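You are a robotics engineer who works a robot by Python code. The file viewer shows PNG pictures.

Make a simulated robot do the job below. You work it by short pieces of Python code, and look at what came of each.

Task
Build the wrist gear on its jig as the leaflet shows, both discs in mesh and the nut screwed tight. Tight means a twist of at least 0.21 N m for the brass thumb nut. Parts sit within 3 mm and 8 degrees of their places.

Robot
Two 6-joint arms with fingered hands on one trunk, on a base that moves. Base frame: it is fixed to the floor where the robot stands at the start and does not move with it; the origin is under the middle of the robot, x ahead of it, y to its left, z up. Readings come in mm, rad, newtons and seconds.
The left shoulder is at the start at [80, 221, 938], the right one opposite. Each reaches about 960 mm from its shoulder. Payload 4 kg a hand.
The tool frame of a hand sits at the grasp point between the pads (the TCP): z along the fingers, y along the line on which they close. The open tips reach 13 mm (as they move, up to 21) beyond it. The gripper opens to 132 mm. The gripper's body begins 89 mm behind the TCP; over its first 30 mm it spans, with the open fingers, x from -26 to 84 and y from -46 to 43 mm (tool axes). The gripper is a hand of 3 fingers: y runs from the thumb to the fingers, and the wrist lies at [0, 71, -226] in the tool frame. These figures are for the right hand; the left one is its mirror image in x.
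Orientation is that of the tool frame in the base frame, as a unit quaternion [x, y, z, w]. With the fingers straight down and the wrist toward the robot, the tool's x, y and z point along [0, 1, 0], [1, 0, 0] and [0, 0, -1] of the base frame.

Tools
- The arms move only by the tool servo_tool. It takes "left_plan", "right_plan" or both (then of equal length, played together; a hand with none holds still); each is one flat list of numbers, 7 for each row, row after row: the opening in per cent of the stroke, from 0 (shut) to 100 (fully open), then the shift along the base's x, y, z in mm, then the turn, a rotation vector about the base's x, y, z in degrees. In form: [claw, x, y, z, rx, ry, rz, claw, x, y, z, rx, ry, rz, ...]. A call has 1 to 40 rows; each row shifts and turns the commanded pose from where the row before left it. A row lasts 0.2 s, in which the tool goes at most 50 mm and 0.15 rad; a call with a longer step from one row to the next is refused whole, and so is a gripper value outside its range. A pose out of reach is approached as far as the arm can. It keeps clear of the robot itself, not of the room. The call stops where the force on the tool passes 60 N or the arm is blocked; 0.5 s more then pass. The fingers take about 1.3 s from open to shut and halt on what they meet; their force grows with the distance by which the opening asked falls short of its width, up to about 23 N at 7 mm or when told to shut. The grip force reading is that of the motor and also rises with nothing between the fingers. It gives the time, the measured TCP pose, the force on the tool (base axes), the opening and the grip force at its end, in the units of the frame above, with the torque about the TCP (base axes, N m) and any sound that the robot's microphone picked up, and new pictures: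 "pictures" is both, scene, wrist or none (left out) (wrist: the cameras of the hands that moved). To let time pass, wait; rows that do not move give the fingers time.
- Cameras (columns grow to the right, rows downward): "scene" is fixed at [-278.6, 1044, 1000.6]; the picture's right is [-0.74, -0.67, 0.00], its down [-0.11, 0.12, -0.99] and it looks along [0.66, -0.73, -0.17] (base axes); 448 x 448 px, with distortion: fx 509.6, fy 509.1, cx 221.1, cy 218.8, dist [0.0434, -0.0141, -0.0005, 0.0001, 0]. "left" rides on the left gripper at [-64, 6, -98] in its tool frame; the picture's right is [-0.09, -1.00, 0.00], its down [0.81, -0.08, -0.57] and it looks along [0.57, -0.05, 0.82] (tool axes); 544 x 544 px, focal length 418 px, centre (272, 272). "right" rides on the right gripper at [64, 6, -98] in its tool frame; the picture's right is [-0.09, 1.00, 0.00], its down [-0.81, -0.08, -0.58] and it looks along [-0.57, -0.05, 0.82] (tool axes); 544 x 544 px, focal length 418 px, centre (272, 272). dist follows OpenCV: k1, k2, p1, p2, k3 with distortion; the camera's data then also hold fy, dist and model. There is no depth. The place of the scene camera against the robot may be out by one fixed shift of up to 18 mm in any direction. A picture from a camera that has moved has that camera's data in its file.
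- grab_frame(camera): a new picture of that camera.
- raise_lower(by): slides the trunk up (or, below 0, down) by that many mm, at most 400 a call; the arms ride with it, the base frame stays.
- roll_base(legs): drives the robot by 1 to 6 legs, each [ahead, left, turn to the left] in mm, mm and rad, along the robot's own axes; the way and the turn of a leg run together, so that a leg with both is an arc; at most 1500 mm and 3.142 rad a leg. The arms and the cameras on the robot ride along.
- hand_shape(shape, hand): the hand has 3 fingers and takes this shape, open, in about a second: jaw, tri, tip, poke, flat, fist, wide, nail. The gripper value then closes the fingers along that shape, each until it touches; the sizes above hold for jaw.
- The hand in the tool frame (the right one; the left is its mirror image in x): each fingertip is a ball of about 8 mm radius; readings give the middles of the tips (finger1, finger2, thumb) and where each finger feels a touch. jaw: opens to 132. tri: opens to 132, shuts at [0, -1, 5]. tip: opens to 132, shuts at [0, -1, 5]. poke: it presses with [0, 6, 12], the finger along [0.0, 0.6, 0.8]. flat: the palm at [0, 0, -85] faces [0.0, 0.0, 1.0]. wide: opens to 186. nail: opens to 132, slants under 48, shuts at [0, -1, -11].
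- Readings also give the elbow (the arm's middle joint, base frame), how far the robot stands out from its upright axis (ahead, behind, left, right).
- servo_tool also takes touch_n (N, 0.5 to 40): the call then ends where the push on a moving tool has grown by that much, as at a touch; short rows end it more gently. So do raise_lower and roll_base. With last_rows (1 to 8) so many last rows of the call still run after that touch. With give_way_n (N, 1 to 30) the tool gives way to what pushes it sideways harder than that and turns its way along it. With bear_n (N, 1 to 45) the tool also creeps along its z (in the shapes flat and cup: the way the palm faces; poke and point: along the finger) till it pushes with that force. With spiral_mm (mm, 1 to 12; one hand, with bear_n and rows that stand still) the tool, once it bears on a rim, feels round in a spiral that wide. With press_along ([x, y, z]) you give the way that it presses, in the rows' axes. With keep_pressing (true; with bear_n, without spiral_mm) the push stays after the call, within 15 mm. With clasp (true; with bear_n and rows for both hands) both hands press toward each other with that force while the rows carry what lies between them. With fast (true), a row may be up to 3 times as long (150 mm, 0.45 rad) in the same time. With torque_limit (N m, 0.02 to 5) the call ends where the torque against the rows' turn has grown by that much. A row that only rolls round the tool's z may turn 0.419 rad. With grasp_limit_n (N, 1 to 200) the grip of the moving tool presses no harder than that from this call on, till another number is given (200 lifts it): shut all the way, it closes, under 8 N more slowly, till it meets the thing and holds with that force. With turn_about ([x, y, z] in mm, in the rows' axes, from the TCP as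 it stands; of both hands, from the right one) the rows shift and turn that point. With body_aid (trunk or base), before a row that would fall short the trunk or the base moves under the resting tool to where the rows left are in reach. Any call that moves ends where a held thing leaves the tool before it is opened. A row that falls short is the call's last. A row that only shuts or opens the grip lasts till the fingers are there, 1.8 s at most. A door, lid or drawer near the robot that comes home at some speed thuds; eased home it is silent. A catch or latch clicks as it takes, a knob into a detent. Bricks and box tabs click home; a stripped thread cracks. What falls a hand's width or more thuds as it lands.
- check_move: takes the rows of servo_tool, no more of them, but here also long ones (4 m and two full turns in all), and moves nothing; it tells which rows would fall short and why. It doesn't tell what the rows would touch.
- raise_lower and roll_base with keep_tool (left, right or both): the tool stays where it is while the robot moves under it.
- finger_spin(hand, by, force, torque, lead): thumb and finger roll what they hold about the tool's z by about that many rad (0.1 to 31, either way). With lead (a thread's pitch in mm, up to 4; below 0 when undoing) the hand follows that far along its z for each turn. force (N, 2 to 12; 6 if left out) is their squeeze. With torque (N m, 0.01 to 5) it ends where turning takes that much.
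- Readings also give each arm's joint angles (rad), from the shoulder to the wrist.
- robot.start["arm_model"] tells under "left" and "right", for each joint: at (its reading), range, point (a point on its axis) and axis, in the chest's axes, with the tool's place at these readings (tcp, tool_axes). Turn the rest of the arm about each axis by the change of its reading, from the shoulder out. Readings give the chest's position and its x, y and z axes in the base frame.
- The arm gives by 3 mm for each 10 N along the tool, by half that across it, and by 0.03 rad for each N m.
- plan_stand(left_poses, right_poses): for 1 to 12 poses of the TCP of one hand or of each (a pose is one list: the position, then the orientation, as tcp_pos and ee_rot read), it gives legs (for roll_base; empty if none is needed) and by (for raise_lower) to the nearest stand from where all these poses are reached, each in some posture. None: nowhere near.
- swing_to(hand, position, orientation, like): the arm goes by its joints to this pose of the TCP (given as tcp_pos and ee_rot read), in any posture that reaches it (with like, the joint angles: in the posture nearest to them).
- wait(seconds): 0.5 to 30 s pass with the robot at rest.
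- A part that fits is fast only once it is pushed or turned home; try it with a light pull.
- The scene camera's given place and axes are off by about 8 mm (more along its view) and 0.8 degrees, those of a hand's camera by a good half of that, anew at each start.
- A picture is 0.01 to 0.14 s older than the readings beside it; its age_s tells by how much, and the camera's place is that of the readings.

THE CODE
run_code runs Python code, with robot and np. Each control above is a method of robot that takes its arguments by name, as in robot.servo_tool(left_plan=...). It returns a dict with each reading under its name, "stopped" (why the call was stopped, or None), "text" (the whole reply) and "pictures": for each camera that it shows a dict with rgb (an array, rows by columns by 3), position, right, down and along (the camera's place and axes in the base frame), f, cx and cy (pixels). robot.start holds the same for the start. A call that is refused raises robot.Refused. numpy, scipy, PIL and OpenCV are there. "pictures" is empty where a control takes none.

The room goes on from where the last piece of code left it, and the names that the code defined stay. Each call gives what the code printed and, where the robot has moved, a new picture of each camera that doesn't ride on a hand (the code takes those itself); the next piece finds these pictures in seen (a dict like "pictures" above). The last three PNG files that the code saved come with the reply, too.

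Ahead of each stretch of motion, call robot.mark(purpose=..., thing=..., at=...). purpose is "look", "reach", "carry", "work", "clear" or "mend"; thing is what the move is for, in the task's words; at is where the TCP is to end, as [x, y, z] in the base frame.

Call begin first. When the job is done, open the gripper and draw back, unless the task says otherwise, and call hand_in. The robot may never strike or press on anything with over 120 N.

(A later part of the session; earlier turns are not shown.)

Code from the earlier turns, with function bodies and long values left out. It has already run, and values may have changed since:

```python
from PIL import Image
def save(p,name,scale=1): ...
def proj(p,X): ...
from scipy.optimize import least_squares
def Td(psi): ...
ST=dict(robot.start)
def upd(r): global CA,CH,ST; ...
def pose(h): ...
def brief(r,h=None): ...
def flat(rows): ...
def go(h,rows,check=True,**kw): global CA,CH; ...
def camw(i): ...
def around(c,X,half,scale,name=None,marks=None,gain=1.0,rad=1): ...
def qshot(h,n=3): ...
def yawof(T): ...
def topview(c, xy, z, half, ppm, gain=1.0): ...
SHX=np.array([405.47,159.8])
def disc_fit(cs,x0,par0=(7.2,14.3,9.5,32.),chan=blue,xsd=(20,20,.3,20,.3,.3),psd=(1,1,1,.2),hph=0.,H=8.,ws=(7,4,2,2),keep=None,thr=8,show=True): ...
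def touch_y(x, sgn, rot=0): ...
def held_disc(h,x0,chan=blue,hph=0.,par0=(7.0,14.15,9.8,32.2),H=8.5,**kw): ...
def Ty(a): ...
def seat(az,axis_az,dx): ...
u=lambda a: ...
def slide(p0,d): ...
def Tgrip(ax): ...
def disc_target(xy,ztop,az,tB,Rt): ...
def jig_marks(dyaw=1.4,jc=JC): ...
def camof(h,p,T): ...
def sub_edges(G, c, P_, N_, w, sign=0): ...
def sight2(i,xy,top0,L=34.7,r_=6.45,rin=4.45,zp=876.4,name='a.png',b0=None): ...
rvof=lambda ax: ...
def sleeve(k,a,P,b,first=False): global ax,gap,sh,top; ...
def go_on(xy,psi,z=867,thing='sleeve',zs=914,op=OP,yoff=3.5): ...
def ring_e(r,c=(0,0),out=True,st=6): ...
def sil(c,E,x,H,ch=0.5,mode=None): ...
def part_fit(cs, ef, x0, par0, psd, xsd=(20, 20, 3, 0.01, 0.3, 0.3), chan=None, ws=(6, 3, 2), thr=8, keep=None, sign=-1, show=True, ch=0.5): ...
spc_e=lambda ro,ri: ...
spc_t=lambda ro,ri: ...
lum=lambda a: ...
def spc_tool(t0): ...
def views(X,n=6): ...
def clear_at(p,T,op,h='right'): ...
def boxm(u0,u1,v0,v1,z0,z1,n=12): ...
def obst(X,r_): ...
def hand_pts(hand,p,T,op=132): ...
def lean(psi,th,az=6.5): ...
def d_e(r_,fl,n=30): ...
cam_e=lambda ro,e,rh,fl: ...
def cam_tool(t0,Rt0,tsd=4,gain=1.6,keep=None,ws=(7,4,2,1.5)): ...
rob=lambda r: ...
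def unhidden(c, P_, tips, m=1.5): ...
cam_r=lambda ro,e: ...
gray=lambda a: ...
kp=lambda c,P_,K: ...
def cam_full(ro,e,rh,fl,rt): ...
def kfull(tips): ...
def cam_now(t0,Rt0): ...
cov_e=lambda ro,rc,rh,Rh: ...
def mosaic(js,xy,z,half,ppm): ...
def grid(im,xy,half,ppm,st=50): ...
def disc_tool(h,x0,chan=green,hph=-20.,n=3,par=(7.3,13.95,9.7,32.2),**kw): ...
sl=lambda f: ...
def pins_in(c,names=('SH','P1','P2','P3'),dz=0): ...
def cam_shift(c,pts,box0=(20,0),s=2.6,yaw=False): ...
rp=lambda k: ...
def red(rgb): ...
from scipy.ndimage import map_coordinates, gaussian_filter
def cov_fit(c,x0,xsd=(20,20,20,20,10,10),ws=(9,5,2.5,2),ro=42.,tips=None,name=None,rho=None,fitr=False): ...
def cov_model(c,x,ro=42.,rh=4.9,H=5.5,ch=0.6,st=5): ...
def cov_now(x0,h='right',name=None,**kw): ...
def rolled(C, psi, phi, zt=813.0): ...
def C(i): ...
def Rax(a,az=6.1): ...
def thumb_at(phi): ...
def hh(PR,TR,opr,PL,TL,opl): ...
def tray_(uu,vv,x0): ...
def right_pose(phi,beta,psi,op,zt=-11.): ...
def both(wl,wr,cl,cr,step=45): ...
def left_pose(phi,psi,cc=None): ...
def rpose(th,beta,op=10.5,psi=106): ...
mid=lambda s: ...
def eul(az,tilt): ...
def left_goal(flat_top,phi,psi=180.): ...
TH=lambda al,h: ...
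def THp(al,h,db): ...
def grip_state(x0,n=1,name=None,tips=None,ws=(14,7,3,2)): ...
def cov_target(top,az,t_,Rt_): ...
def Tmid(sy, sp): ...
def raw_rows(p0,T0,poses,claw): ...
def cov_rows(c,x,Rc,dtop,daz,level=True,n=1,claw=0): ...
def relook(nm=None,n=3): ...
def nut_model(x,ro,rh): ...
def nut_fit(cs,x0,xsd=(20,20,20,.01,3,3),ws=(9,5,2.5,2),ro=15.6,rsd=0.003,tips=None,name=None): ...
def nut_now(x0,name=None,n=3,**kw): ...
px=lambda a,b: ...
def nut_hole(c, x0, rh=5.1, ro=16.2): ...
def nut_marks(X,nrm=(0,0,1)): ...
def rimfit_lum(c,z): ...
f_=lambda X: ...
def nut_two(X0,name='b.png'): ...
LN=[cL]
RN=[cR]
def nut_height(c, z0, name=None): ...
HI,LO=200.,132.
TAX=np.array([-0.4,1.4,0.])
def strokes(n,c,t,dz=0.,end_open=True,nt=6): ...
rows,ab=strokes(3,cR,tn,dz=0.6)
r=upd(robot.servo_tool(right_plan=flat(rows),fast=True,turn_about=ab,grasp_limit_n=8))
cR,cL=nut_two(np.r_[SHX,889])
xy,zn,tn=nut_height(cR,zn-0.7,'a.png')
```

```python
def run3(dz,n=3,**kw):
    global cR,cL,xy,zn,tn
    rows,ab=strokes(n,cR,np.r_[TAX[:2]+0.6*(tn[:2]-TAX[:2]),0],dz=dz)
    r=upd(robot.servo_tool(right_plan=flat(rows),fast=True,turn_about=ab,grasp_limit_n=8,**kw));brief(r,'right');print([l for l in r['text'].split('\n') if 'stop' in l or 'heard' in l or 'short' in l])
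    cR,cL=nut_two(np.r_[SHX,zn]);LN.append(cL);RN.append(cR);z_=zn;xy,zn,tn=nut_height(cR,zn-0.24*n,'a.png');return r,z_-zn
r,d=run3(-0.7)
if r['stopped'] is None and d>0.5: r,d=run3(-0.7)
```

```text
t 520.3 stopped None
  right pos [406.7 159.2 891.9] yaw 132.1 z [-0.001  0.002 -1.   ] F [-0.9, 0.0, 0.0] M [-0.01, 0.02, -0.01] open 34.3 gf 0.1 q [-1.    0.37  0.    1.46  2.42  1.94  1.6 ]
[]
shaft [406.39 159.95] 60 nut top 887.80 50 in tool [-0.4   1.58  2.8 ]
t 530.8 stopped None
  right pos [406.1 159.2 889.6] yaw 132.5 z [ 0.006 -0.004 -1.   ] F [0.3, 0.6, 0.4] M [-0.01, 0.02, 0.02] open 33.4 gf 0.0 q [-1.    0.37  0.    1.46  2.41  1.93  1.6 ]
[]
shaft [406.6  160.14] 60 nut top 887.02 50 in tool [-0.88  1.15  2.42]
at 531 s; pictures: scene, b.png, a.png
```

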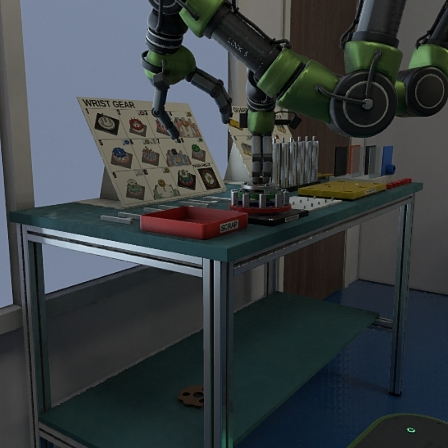

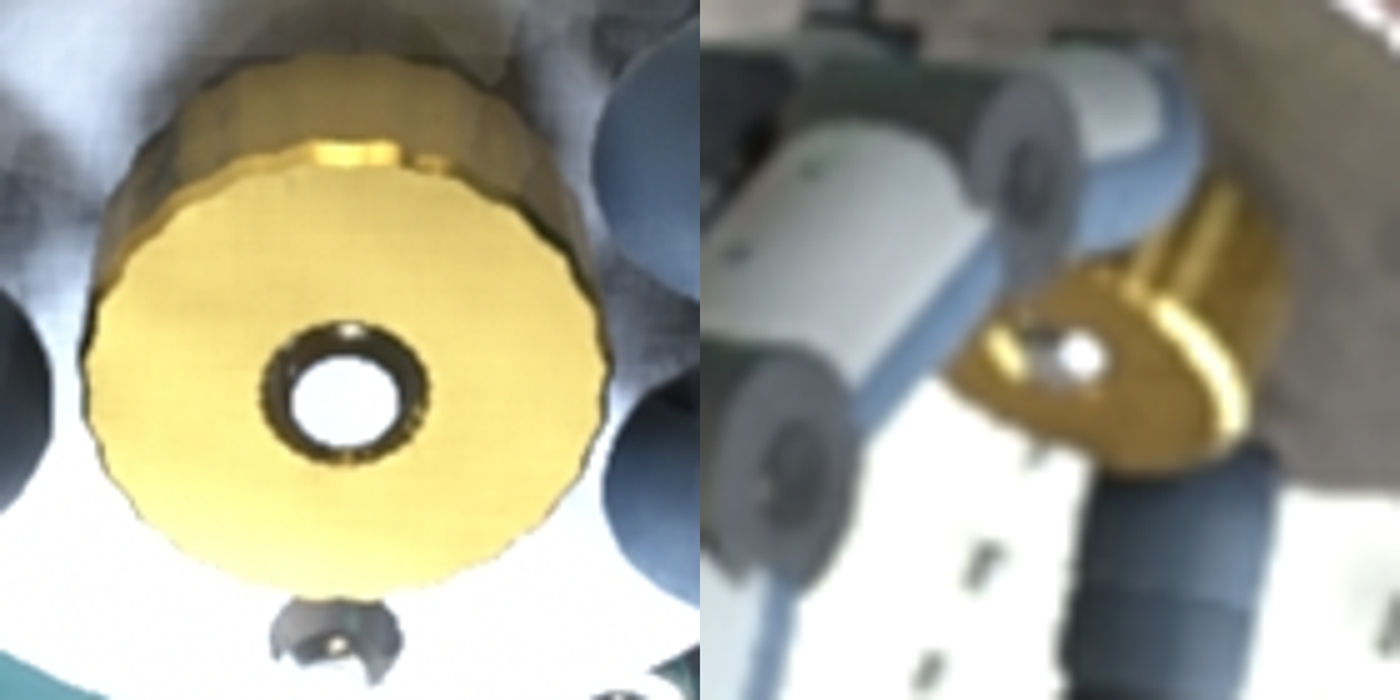

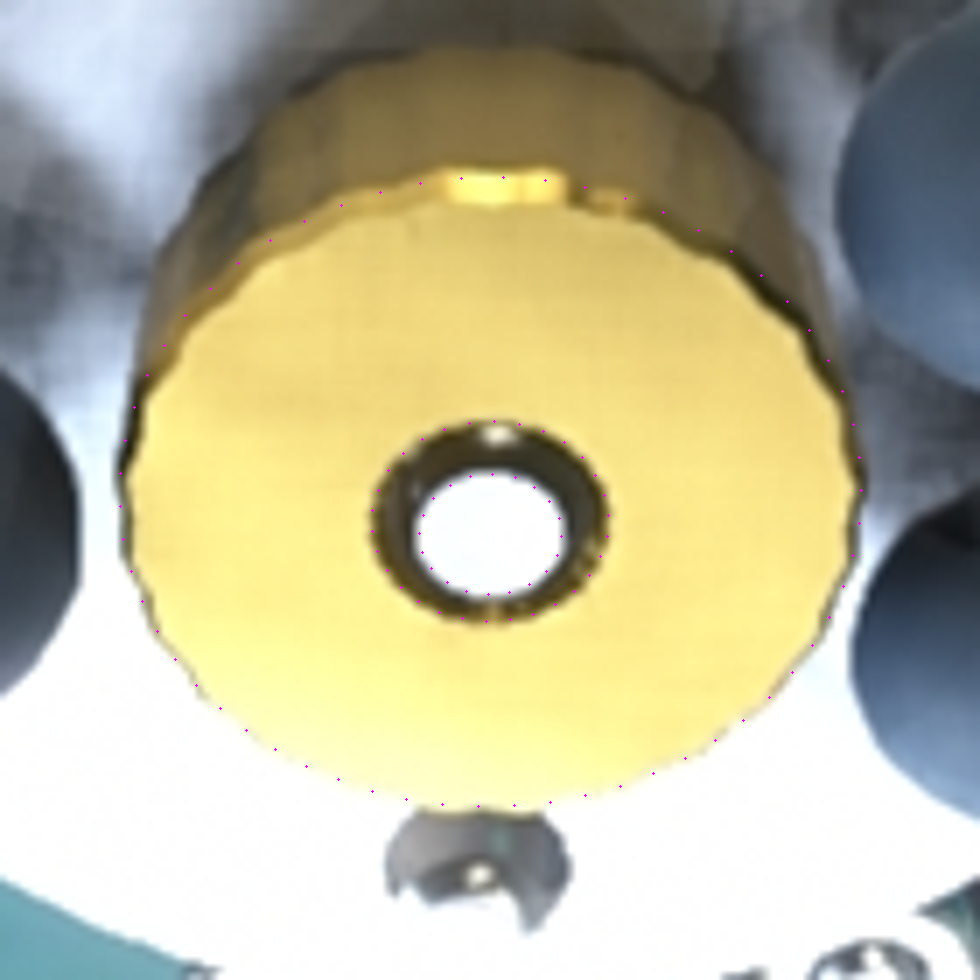

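```python
r,d=run3(-0.5,torque_limit=0.12)
if r['stopped'] is None and d>0.55: r,d=run3(-0.2,torque_limit=0.12)
```

```text
t 540.8 stopped None
  right pos [406.5 159.4 889.4] yaw 131.6 z [-0.001  0.004 -1.   ] F [-0.5, -0.5, 0.5] M [-0.04, 0.01, 0.05] open 33.7 gf 0.1 q [-1.    0.37  0.    1.46  2.42  1.94  1.61]
[]
shaft [406.64 160.13] 60 nut top 886.12 59 in tool [-0.45  1.2   3.16]
t 550.9 stopped None
  right pos [406.6 159.  889.5] yaw 132.1 z [-0.003  0.001 -1.   ] F [0.4, 0.3, 1.2] M [-0.01, -0.03, 0.01] open 34.3 gf 0.1 q [-1.    0.37  0.    1.45  2.42  1.93  1.61]
[]
shaft [405.72 159.75] 60 nut top 885.76 60 in tool [-0.33  1.45  3.68]
at 551 s; pictures: scene, b.png, a.png
```

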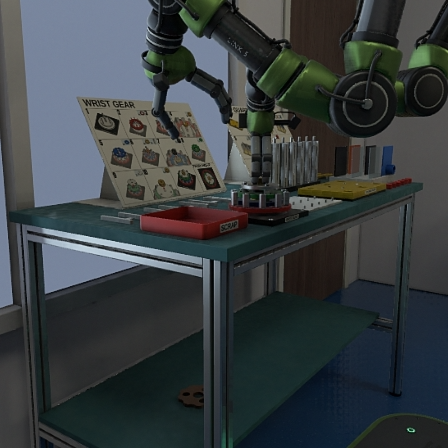

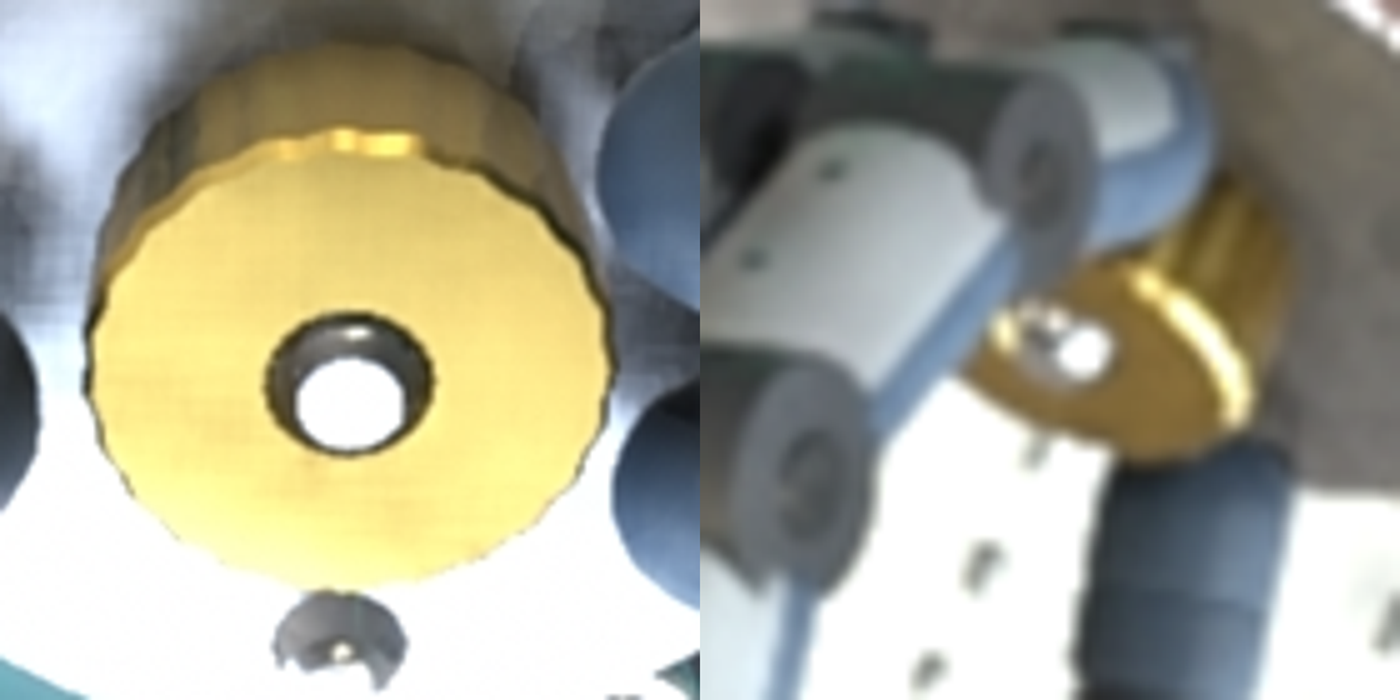

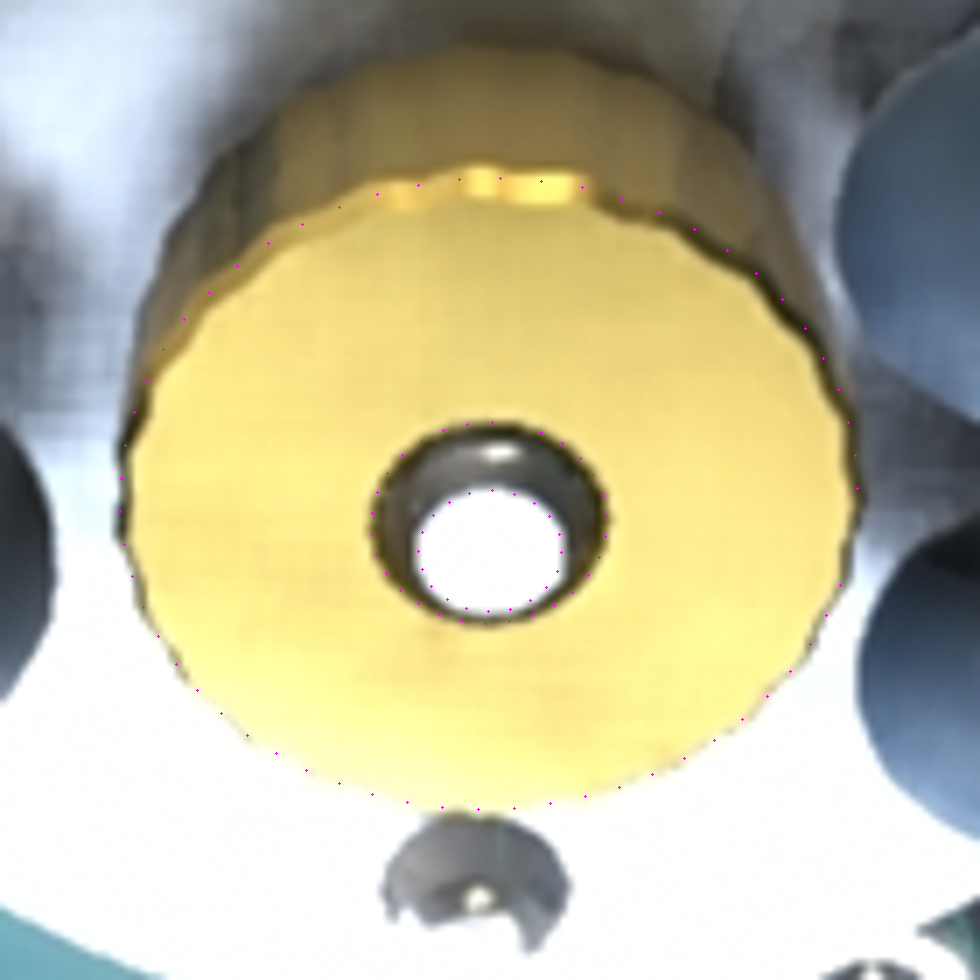

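```python
def regrip(hi,dz=0.,lim=8):
    psi=yawof(cR['Tm']);a=hi-psi;m=max(1,int(np.ceil(abs(a)/17.5)))
    d=cR['Tm']@np.r_[0.6*(tn[:2]-TAX[:2]),0];d[2]=dz;v=np.degrees(np.cross(cR['Tm'][:,2],[0,0,-1.]))
    rows=[[27,*(d*(j==m-1)),*(v/m+[0,0,a/m])] for j in range(m)]+[[0,0,0,0,0,0,0]]
    r=upd(robot.servo_tool(right_plan=flat(rows),fast=True,turn_about=[float(x_) for x_ in cR['Tm']@TAX],grasp_limit_n=lim));brief(r,'right');print(r.get('right_touch'));return r
def turn(deg,step,tl,**kw):
    p,T=pose('right');n=int(np.ceil(deg/step));rows=[[0,0,0,0,0,0,-deg/n]]*n
    r=upd(robot.servo_tool(right_plan=flat(rows),turn_about=[float(x_) for x_ in T@TAX],torque_limit=tl,**kw));brief(r,'right')
    print([l for l in r['text'].split('\n') if 'stop' in l or 'heard' in l or 'short' in l or 'touch' in l or 'torque' in l and not l.startswith(('left','right_ft'))]);return r
r=regrip(200,-0.5)
r=turn(68,8.4,0.10)
```

```text
t 553.0 stopped None
  right pos [408.1 159.9 888.8] yaw 200.0 z [ 0.002 -0.001 -1.   ] F [-1.8, 2.0, -0.5] M [-0.01, 0.04, -0.03] open 25.8 gf 8.1 q [-0.94  0.18  0.    1.72  2.76  1.31  0.58]
[[8.9, 15.7, 4.9], [-8.6, 15.0, 4.4], [1.0, -14.3, 3.9]]
t 555.5 stopped None
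  right pos [406.9 159.2 887. ] yaw 131.9 z [ 0.001 -0.004 -1.   ] F [0.9, 0.4, 0.0] M [0.02, 0.02, 0.08] open 25.3 gf 5.1 q [-1.    0.37  0.    1.45  2.41  1.93  1.61]
['right_touch: [[8.9, 15.1, 5.4], [-8.6, 14.9, 4.8], [1.1, -13.4, 4.0]]']
at 555 s; pictures: scene
```

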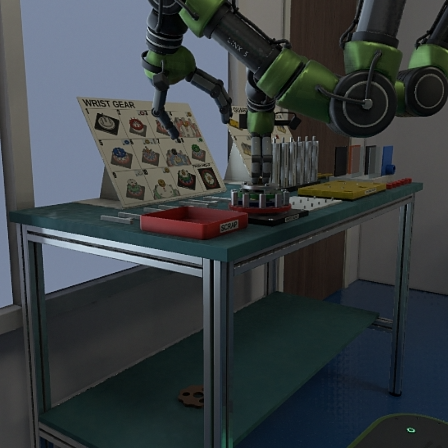

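```python
cR,cL=nut_two(np.r_[SHX,zn]);LN.append(cL);RN.append(cR);xy,zn,tn=nut_height(cR,zn-0.2,'a.png')
print(r['text'])
```

```text
shaft [405.91 159.87] 60 nut top 885.57 60 in tool [-0.38  1.65  2.36]
time: 555.5
left_tcp_pos: [395.8, 357.4, 1000.9]
left_ee_rot: [0.806, -0.516, 0.121, 0.265]
left_contact_force: [0.7, -0.3, -1.0]
left_ft_torque: [-0.02, 0.01, -0.03]
left_opening: 93.1
left_grasp_force: 0.0
left_shape: jaw
left_fingertips: [[-11.4, 53.5, 4.9], [12.4, 53.4, 5.1], [-0.1, -55.3, 4.2]]
left_joint angles: [0.723, 0.068, 0.0, 2.171, 0.555, -1.894, -2.985]
left_elbow: [128.1, 261.4, 1030.1]
right_tcp_pos: [406.9, 159.2, 887.0]
right_ee_rot: [-0.358, 0.934, -0.002, 0.0]
right_contact_force: [0.9, 0.4, 0.0]
right_ft_torque: [0.02, 0.02, 0.08]
right_opening: 25.3
right_grasp_force: 5.1
right_shape: tip
right_fingertips: [[11.9, 20.9, 5.1], [-12.6, 19.7, 4.1], [0.1, -21.0, 3.7]]
right_touch: [[8.9, 15.1, 5.4], [-8.6, 14.9, 4.8], [1.1, -13.4, 4.0]]
right_joint angles: [-1.0, 0.37, 0.0, 1.452, 2.412, 1.934, 1.609]
right_elbow: [173.8, -72.9, 1063.5]
right joints allow a turn about the tool's z of: [0.0, -1.222]
trunk travel left (down, up): [-654.0, 186.0]
robot x, y, heading: [0.5, 0.2, 0.001]
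stands out: [472.0, 290.0, 518.0, 318.0]
chest position: [4.0, 2.2, 1402.2]
chest axes: [[1.0, 0.0, -0.0019], [0.0, 1.0, -0.0016], [0.0019, 0.0016, 1.0]]
at 555 s; pictures: b.png, a.png
```

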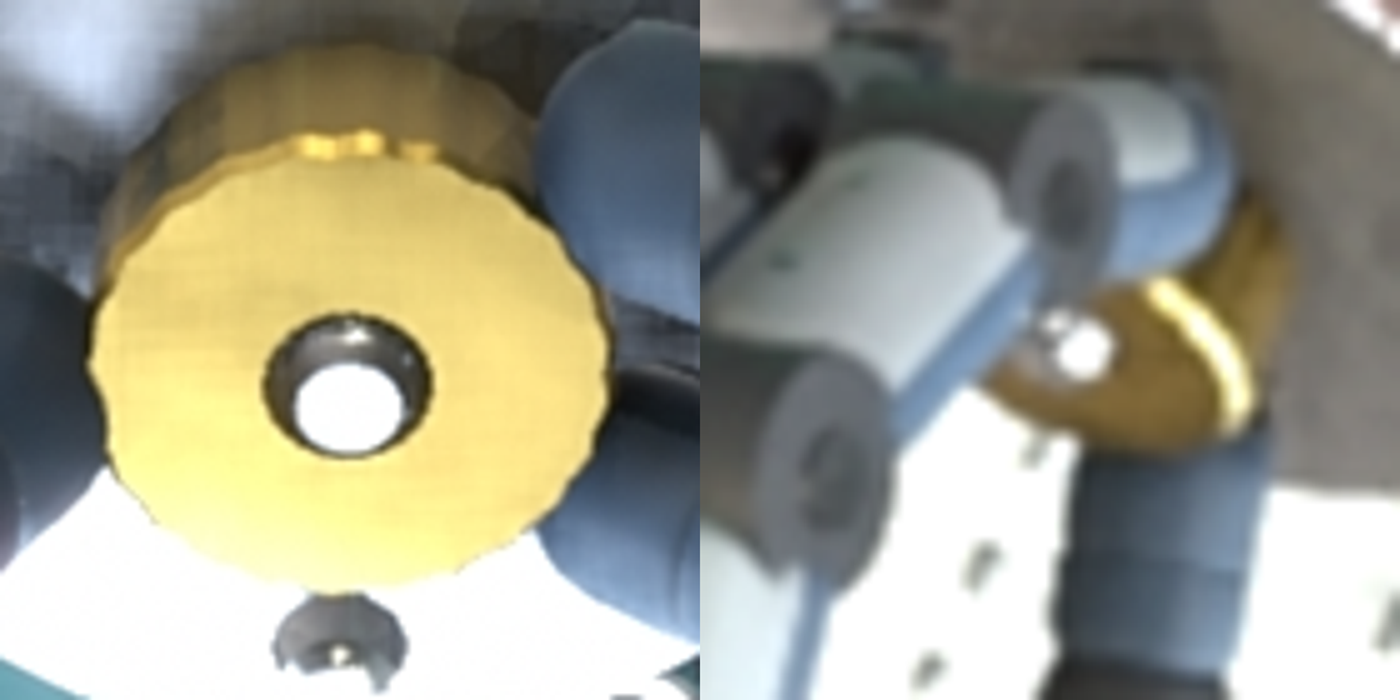

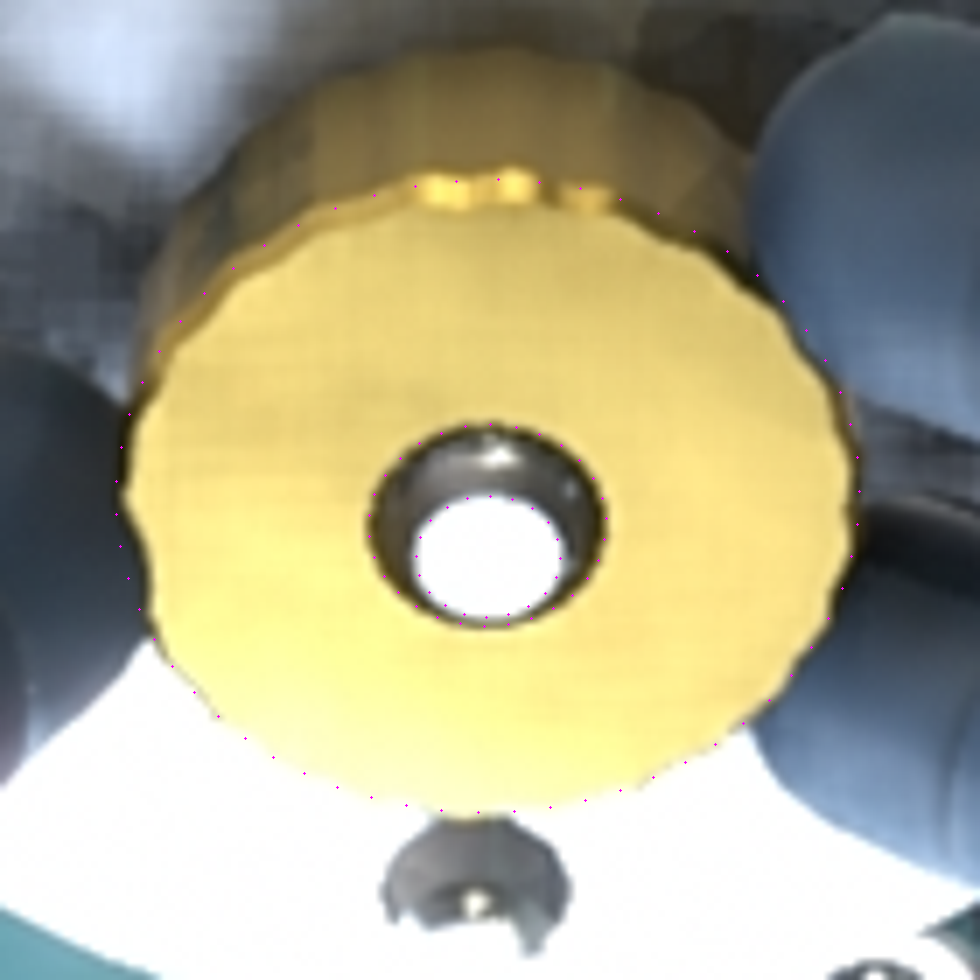

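```python
r=go('right',[[27,0,0,0,0,0,0]],check=False)
r=regrip(196,0.5,lim=16)
r=turn(60,5,0.20)
```

```text
t 556.4 stopped None
  right pos [406.8 159.  887.4] yaw 131.9 z [ 0.002 -0.006 -1.   ] F [1.0, -0.1, 0.9] M [0.0, 0.01, 0.04] open 33.8 gf 0.1 q [-1.    0.37  0.    1.45  2.41  1.93  1.61]
   ['left_mean force: [0.04, 0.3, 0.11]', 'right_mean force: [0.88, 0.13, -0.23]', 'right_touch: [[12.9, 28.2, 11.2], -, -]']
t 558.2 stopped None
  right pos [407.  161.1 887.9] yaw 196.1 z [ 0.    -0.003 -1.   ] F [-0.3, 0.3, -0.6] M [-0.01, 0.05, -0.02] open 25.5 gf 11.1 q [-0.95  0.19  0.    1.71  2.72  1.34  0.65]
[[8.4, 16.2, 5.0], [-8.1, 16.2, 4.9], [-0.2, -13.8, 3.6]]
t 561.3 stopped None
  right pos [407.  157.5 888.5] yaw 136.1 z [-0.002 -0.001 -1.   ] F [-0.1, -1.4, 0.1] M [0.01, 0.02, 0.02] open 24.2 gf 11.2 q [-1.    0.36  0.    1.47  2.41  1.89  1.55]
['right_touch: [[8.0, 15.5, 5.6], [-7.9, 14.5, 5.7], [0.1, -14.3, 4.2]]']
at 561 s; pictures: scene
```

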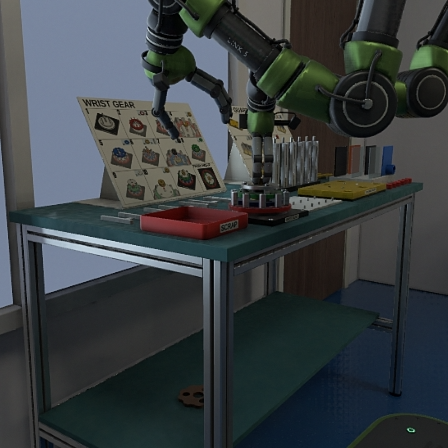

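```python
cR,cL=nut_two(np.r_[SHX,zn]);LN.append(cL);RN.append(cR);xy,zn,tn=nut_height(cR,zn-0.2)
# nut's foot and the cover's top in the same picture
a=np.radians(np.arange(0,360,5));ring=lambda r_,z:np.stack([xy[0]+r_*np.cos(a),xy[1]+r_*np.sin(a),0*a+z],1)
near=lambda P_:P_[((P_[:,:2]-xy)@(np.array(cR['position'])[:2]-xy))>500]
mk=np.r_[near(ring(16.1,zn-0.7)),near(ring(16.1,zn-11.3)),near(ring(16.1,zn-13.3)),ring(42,871.4)]
around(cR,np.r_[xy,zn-8]+np.r_[14*(np.array(cR['position'])[:2]-xy)/64,0],45,11,'a.png',marks=proj(cR,mk),gain=1.5,rad=2)
x,n,e=cov_fit(cR,np.r_[xy,872,156.3,0,0],xsd=(.3,.3,20,.3,.3,.3),tips=ST['right_fingertips'],ws=(5,3,2));print(x.round(2),n,e)
```

```text
shaft [406.32 159.52] 60 nut top 885.43 60 in tool [-0.79  2.04  2.87]
[405.29 158.94 872.53 156.28  -0.28   0.71   5.05  42.  ] 79 0.2805964591982724
at 561 s; pictures: b.png, a.png
```

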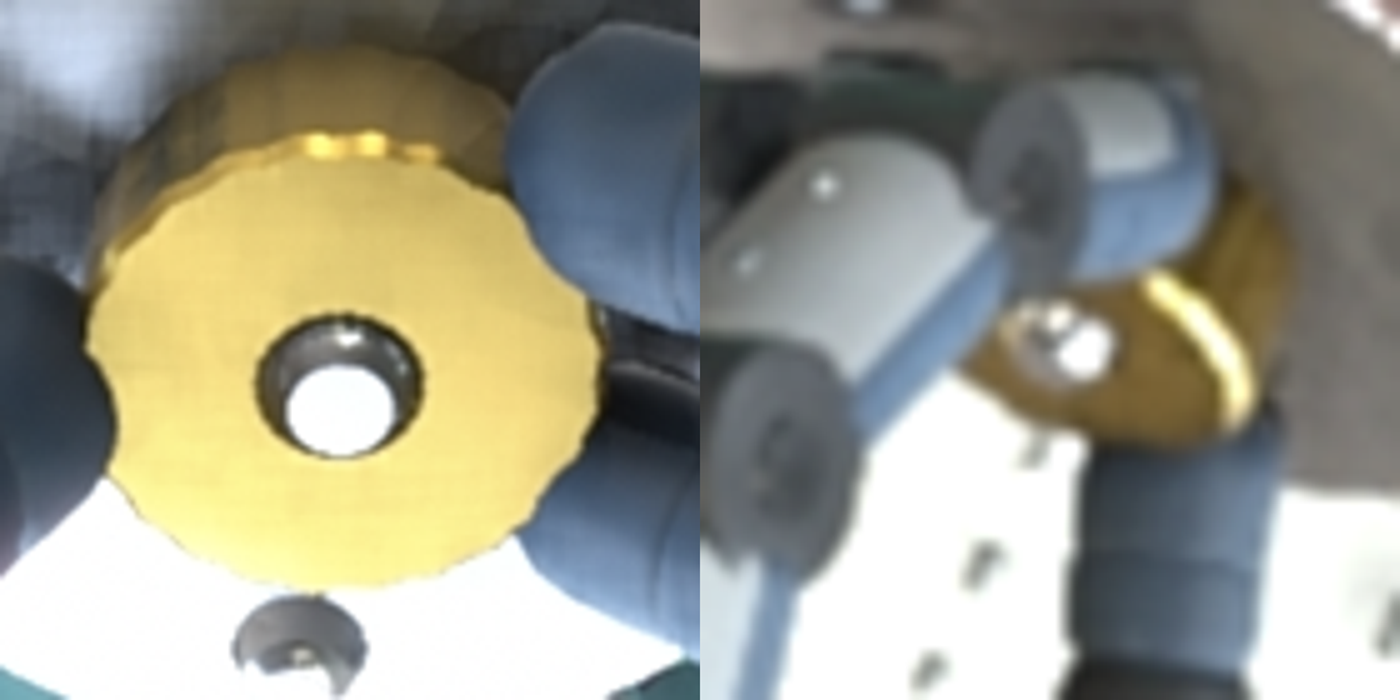

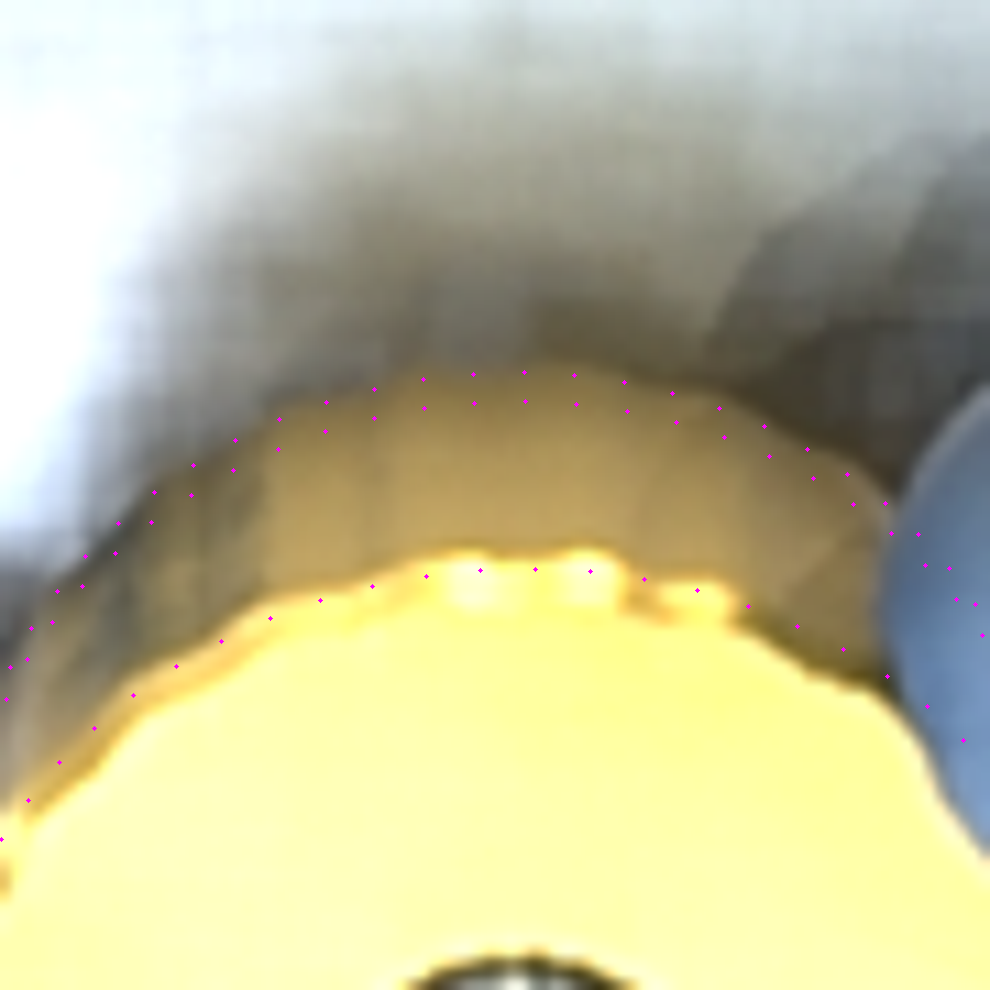

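```python
def run_from_grip(n,dz=0.,**kw):
    global cR,cL,xy,zn,tn
    rows,ab=strokes(n,cR,np.r_[TAX[:2]+0.6*(tn[:2]-TAX[:2]),0],dz=dz)
    rows=[[27,0,0,0,0,0,0]]+rows[:-1]
    for q_ in rows:
        if q_[0]==27: q_[0]=26
    r=upd(robot.servo_tool(right_plan=flat(rows),fast=True,turn_about=ab,grasp_limit_n=8,**kw));brief(r,'right');print(r.get('right_touch'),[l for l in r['text'].split('\n') if 'stop' in l or 'heard' in l or 'short' in l])
    cR,cL=nut_two(np.r_[SHX,zn]);LN.append(cL);RN.append(cR);z_=zn;xy,zn,tn=nut_height(cR,zn-0.2*n,'a.png');return r,z_-zn
r,d=run_from_grip(3,dz=0.2,torque_limit=0.12)
```

```text
t 572.6 stopped stopped in row 35 (right hand): the torque grew by the amount asked; the commanded pose is now the measured one
  right pos [408.1 159.4 888.6] yaw 159.8 z [-0.004  0.002 -1.   ] F [1.0, -0.2, -1.6] M [-0.03, 0.01, -0.04] open 26.4 gf 8.4 q [-1.    0.28  0.    1.58  2.46  1.66  1.22]
[[8.6, 15.5, 5.2], [-8.2, 15.6, 4.6], [-0.1, -14.3, 4.4]] ['stopped in row 35 (right hand): the torque grew by the amount asked; the commanded pose is now the measured one']
shaft [405.93 159.83] 60 nut top 885.05 58 in tool [0.12 1.78 3.34]
at 573 s; pictures: scene, b.png, a.png
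```

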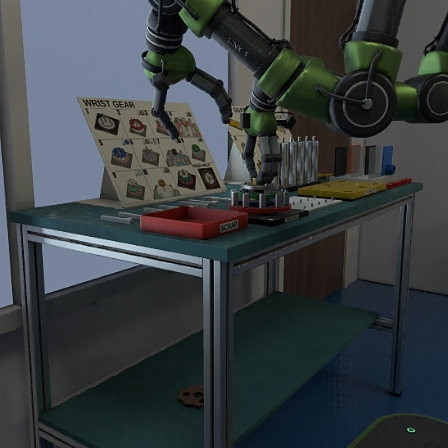

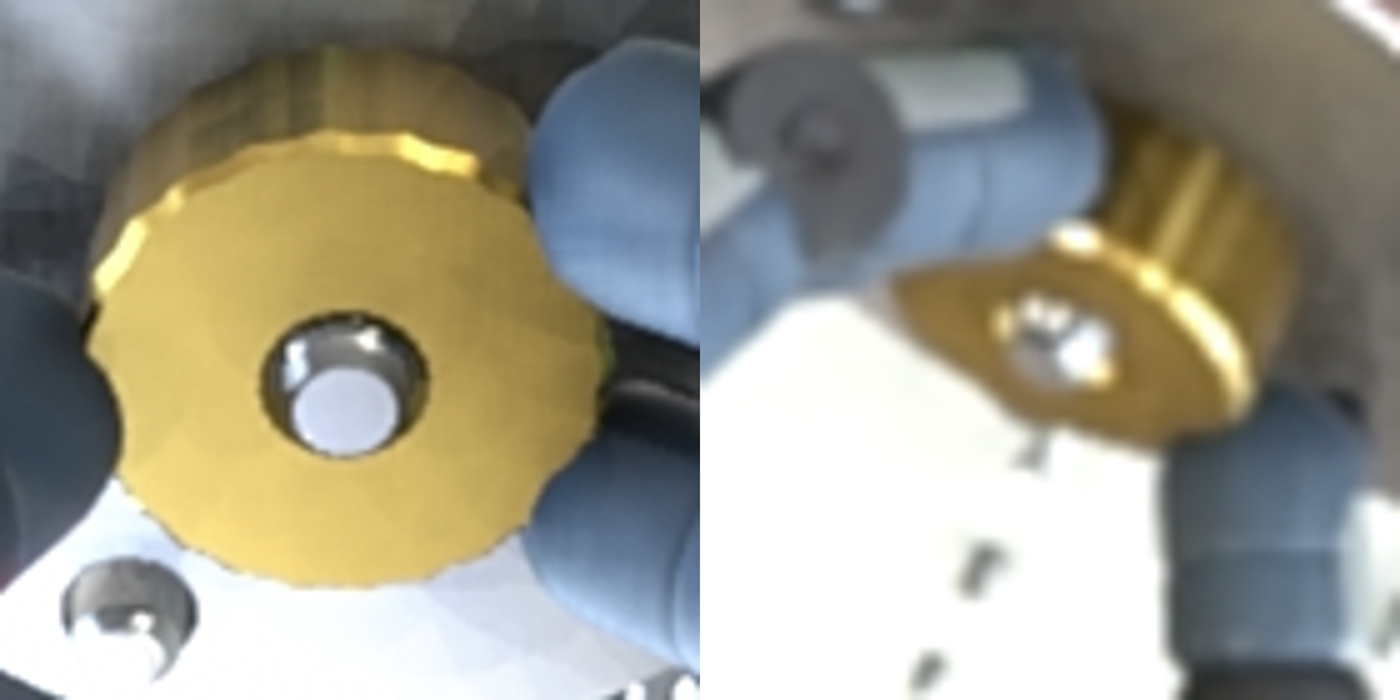

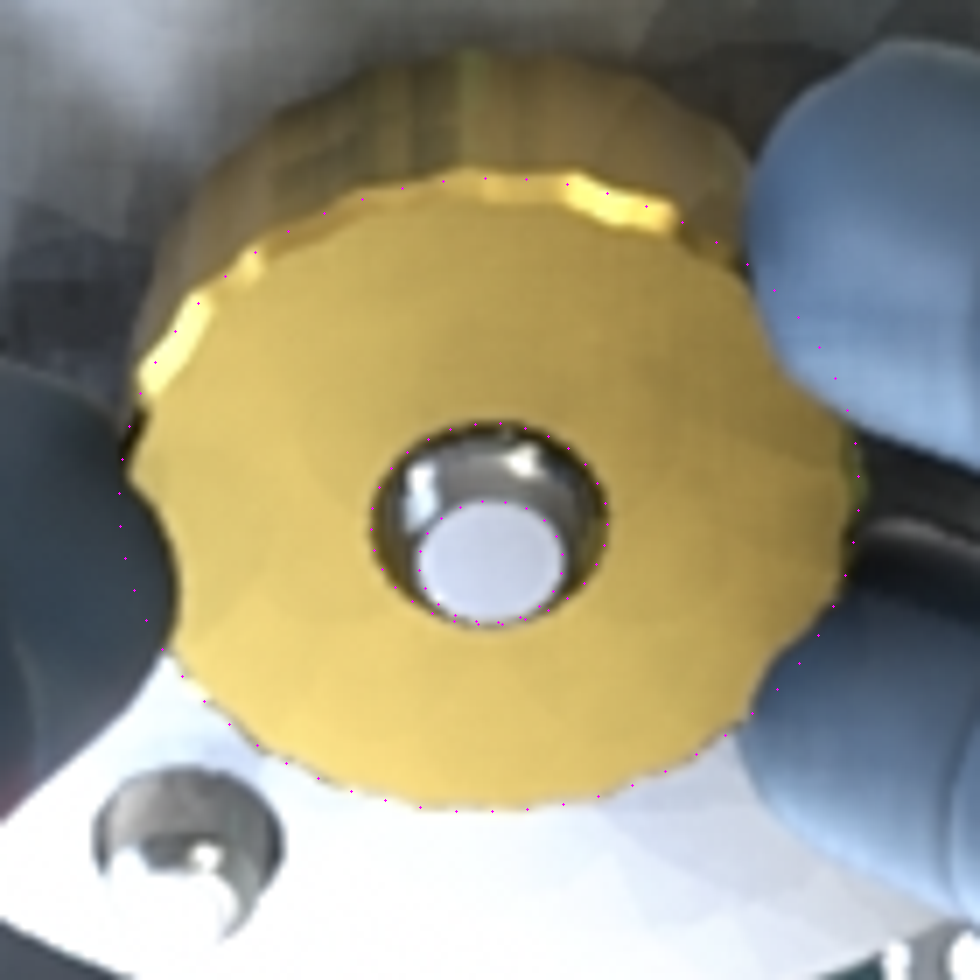

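```python
r=turn(15,2.5,0.16,grasp_limit_n=14)
print(r['right_ft_torque'])
```

```text
t 573.9 stopped stopped in row 4 (right hand): the torque grew by the amount asked; the commanded pose is now the measured one
  right pos [407.9 159.1 888.5] yaw 154.7 z [-0.006  0.001 -1.   ] F [2.9, 1.6, -0.1] M [0.01, 0.03, 0.11] open 26.1 gf 14.4 q [-1.    0.3   0.    1.56  2.44  1.71  1.29]
['right_touch: [[8.5, 15.3, 4.6], [-9.1, 14.8, 5.6], [1.7, -13.7, 3.1]]', 'stopped in row 4 (right hand): the torque grew by the amount asked; the commanded pose is now the measured one']
[0.01, 0.03, 0.11]
at 574 s; pictures: scene
```

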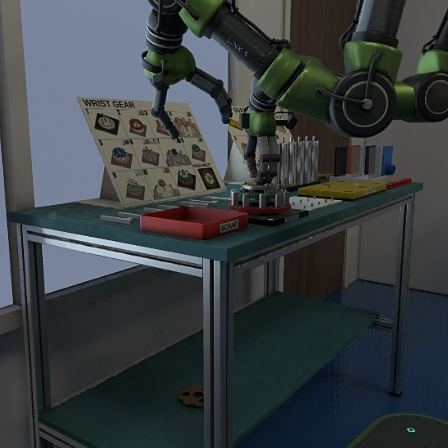

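```python
c_before=camw(qshot('right'));l_before=camw(qshot('left'))
r=turn(18,2.5,0.21,grasp_limit_n=15)
c_after=camw(qshot('right'))
def knurl(c,z):
    # outline radius of the nut's top against azimuth, far from the fingers
    xy_,z_,_=nut_height(c,z);G=gaussian_filter(c['rgb'][...,0].astype(np.float32)-c['rgb'][...,2],0.5)
    a=np.arange(0,360,1.);rr_=np.arange(13.8,17.2,0.05);P=np.stack([xy_[0]+np.cos(np.radians(a))[:,None]*rr_,xy_[1]+np.sin(np.radians(a))[:,None]*rr_,np.full((360,len(rr_)),z_)],2)
    uv=proj(c,P.reshape(-1,3)).reshape(360,-1,2);V=map_coordinates(G,[uv[...,1]-.5,uv[...,0]-.5],order=1);g=-np.gradient(gaussian_filter(V,(0.7,3)),axis=1)
    return a,rr_[g.argmax(1)],g.max(1)
def kphase(c,z=885.0):
    a,r_,g=knurl(c,z);far=(yawof(c['Tm'])-90)%360;m=np.abs((a-far+180)%360-180)<42
    aa=(a[m]-far+180)%360-180+far;rr_=r_[m]-np.polyval(np.polyfit(aa-far,r_[m],2),aa-far)
    best=max(range(14,34),key=lambda n:abs(np.sum(rr_*np.exp(-1j*n*np.radians(aa)))))
    return best,{n:(round(float(abs(np.mean(rr_*np.exp(-1j*n*np.radians(aa))))*2),3),round(float(-np.degrees(np.angle(np.sum(rr_*np.exp(-1j*n*np.radians(aa)))))/n),2)) for n in (18,20,24)}
print(kphase(cR),kphase(c_before),kphase(c_after),sep='\n')
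ims=[topview(c_,SHX,885,22,11) for c_ in (cR,c_before,c_after)];Image.fromarray(np.hstack(ims)).save('a.png')
```

```text
t 577.3 stopped None
  right pos [406.5 157.6 887.8] yaw 136.8 z [-0.006  0.004 -1.   ] F [-1.8, -1.8, 1.5] M [0.03, 0.02, 0.28] open 25.3 gf 15.6 q [-1.    0.35  0.    1.48  2.42  1.88  1.54]
['right_touch: [[9.1, 15.3, 4.0], [-8.1, 16.0, 5.4], [0.1, -13.7, 4.5]]']
shaft [405.93 159.83] 60 nut top 885.04 58 in tool [0.12 1.78 3.35]
shaft [406.25 159.76] 60 nut top 885.10 58 in tool [-0.37  1.69  3.56]
shaft [405.3  159.26] 60 nut top 885.20 60 in tool [-0.8   2.03  2.59]
(23, {18: (0.014, 1.04), 20: (0.043, -3.48), 24: (0.118, -5.59)})
(24, {18: (0.011, -3.35), 20: (0.03, -5.64), 24: (0.119, 6.95)})
(23, {18: (0.018, 8.92), 20: (0.062, -7.87), 24: (0.118, -0.16)})
at 577 s; pictures: scene, a.png
```

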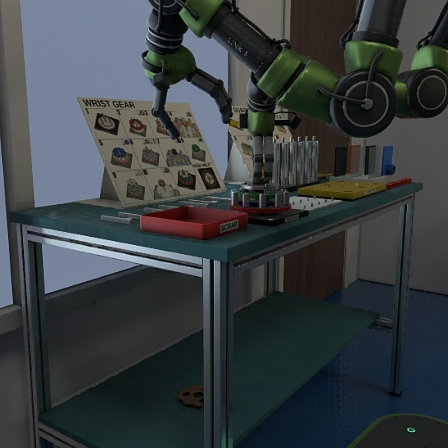

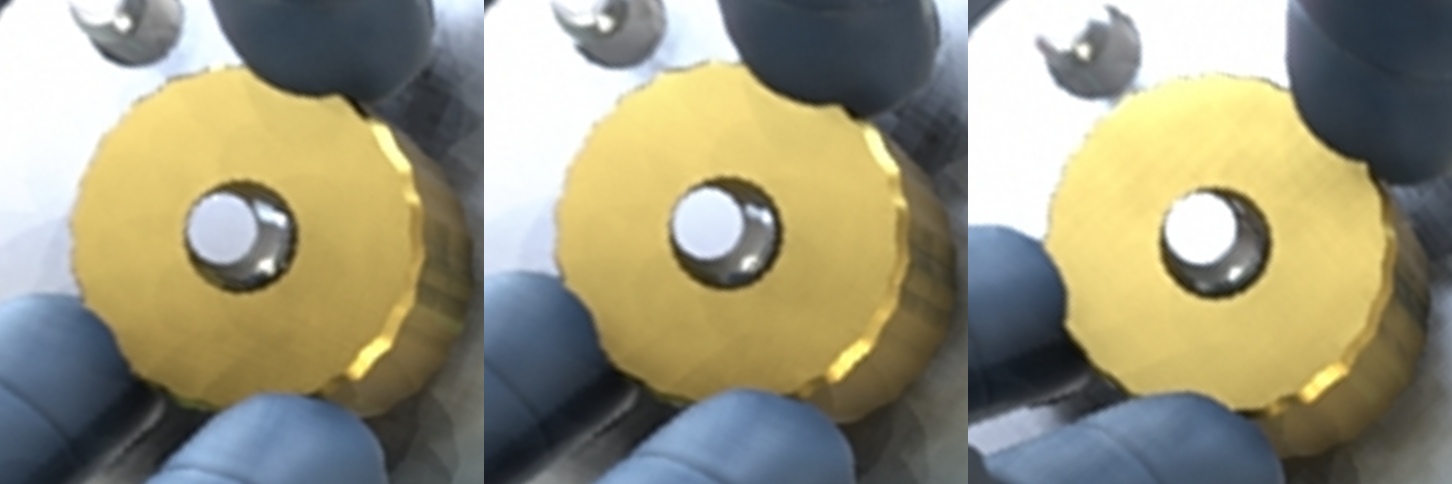

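```python
robot.mark(purpose='clear',thing='brass thumb nut',at=[406.5,157.6,900])
r=go('right',[[26,0,0,1.0,0,0,0],[27,0,0,4,0,0,0],[30,0,0,9,0,0,0]])
c_open=camw(qshot('right',4));print(kphase(c_open));save(c_open,'a.png',2)
```

```text
t 578.4 stopped None
  right pos [406.7 159.5 901.3] yaw 136.3 z [-0.001  0.006 -1.   ] F [0.4, -0.7, 0.3] M [-0.01, -0.02, 0.01] open 38.7 gf 0.1 q [-1.    0.36  0.    1.51  2.41  1.92  1.52]
shaft [406.5  160.07] 59 nut top 885.09 60 in tool [-0.13  0.86 16.76]
(23, {18: (0.009, -6.13), 20: (0.051, -7.05), 24: (0.094, 1.13)})
at 578 s; pictures: scene, a.png
```

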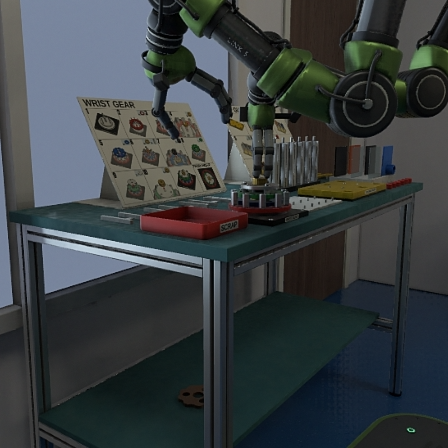

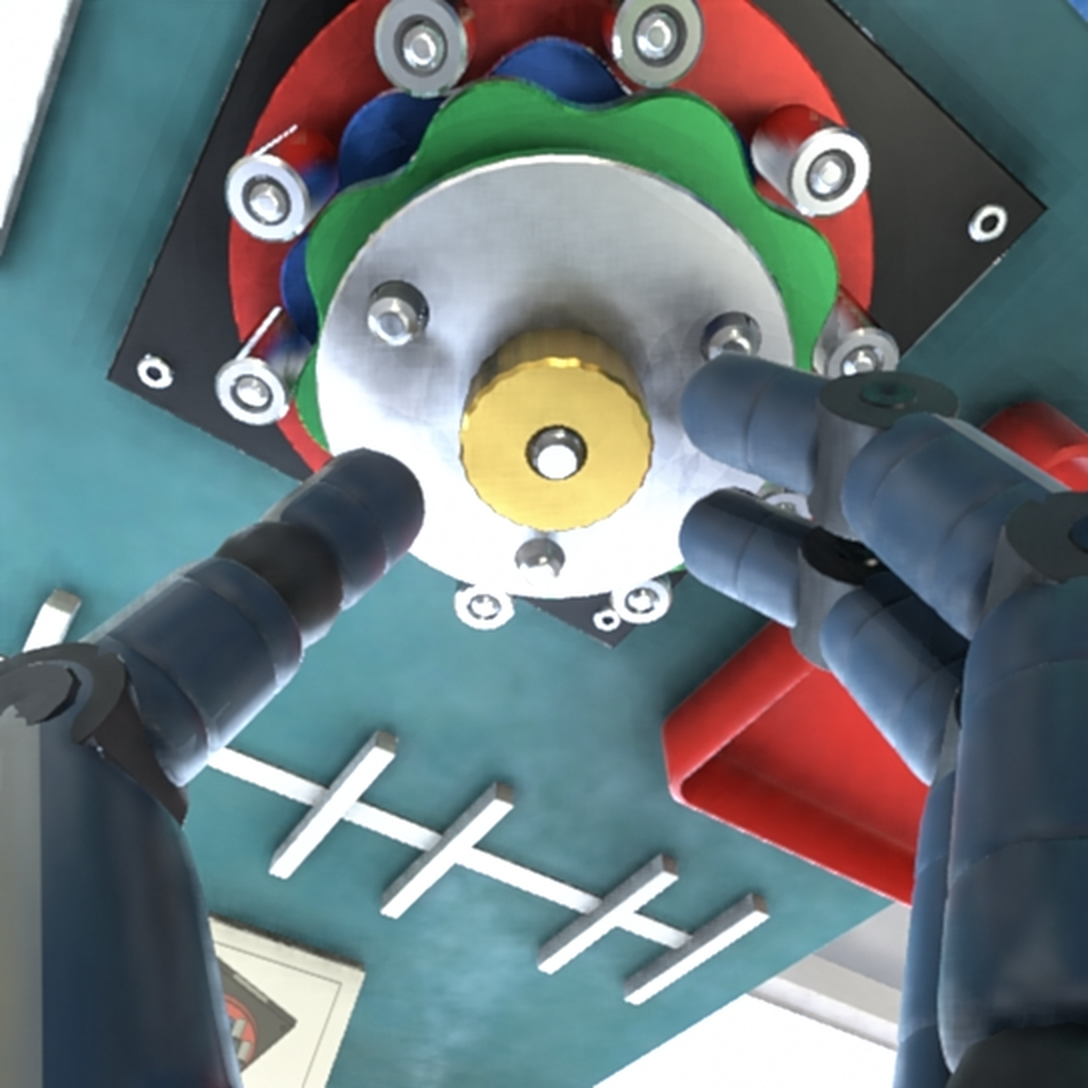

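```python
def kph2(c,tips):
    xy_,z_,_=nut_height(c,885.0);G=c['rgb'].astype(np.float32);Y=gaussian_filter(G[...,0]-G[...,2],0.5)
    a=np.arange(0,360,1.);rr_=np.arange(13.8,17.4,0.04);U=np.stack([np.cos(np.radians(a)),np.sin(np.radians(a))],1)
    P=np.concatenate([xy_+U[:,None,:]*rr_[None,:,None],np.full((360,len(rr_),1),z_)],2)
    uv=proj(c,P.reshape(-1,3)).reshape(360,-1,2);V=map_coordinates(Y,[uv[...,1]-.5,uv[...,0]-.5],order=1);g=-np.gradient(gaussian_filter(V,(0.7,3)),axis=1)
    w=np.maximum(g-0.6*g.max(1,keepdims=True),0);r_=(w*rr_).sum(1)/w.sum(1)
    far=(yawof(c['Tm'])-90)%360;out=[]
    for half in (30,45,52):
        da=(a-far+180)%360-180;m=np.abs(da)<=half;aa=np.radians(da[m]+far)
        A=np.stack([np.ones(m.sum()),da[m]/50,(da[m]/50)**2,np.cos(24*aa),np.sin(24*aa)],1);s=np.linalg.lstsq(A,r_[m],rcond=None)[0]
        out.append((round(float(np.hypot(s[3],s[4])),3),round(float(np.degrees(np.arctan2(s[4],s[3]))/24),2)))
    x,n,e=cov_fit(c,np.r_[xy_,872,156.3,0,0],xsd=(3,3,20,5,.3,.3),tips=tips,ws=(5,3,2))
    return out,round(float(x[3]),2)
for c_,tp in ((c_before,[(12,20,5),(-12,20,5),(0,-21,4)]),(c_after,[(12,20,5),(-12,20,5),(0,-21,4)]),(c_open,ST['right_fingertips'])): print(kph2(c_,tp))
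ims=[topview(c_,nut_height(c_,885)[0],885.05,20,12) for c_ in (c_after,c_open)];Image.fromarray(np.hstack(ims)).save('a.png')
```

```text
shaft [406.25 159.76] 60 nut top 885.10 58 in tool [-0.37  1.69  3.56]
([(0.139, 6.99), (0.128, 7.22), (0.087, 5.76)], 155.97)
shaft [405.3  159.26] 60 nut top 885.20 60 in tool [-0.8   2.03  2.59]
([(0.115, -0.02), (0.12, 0.07), (0.139, 0.05)], 155.54)
shaft [406.5  160.07] 59 nut top 885.09 60 in tool [-0.13  0.86 16.76]
([(0.128, 0.64), (0.112, 0.85), (0.107, 0.97)], 155.78)
shaft [405.3  159.26] 60 nut top 885.20 60 in tool [-0.8   2.03  2.59]
shaft [406.5  160.07] 59 nut top 885.09 60 in tool [-0.13  0.86 16.76]
at 578 s; pictures: a.png
```

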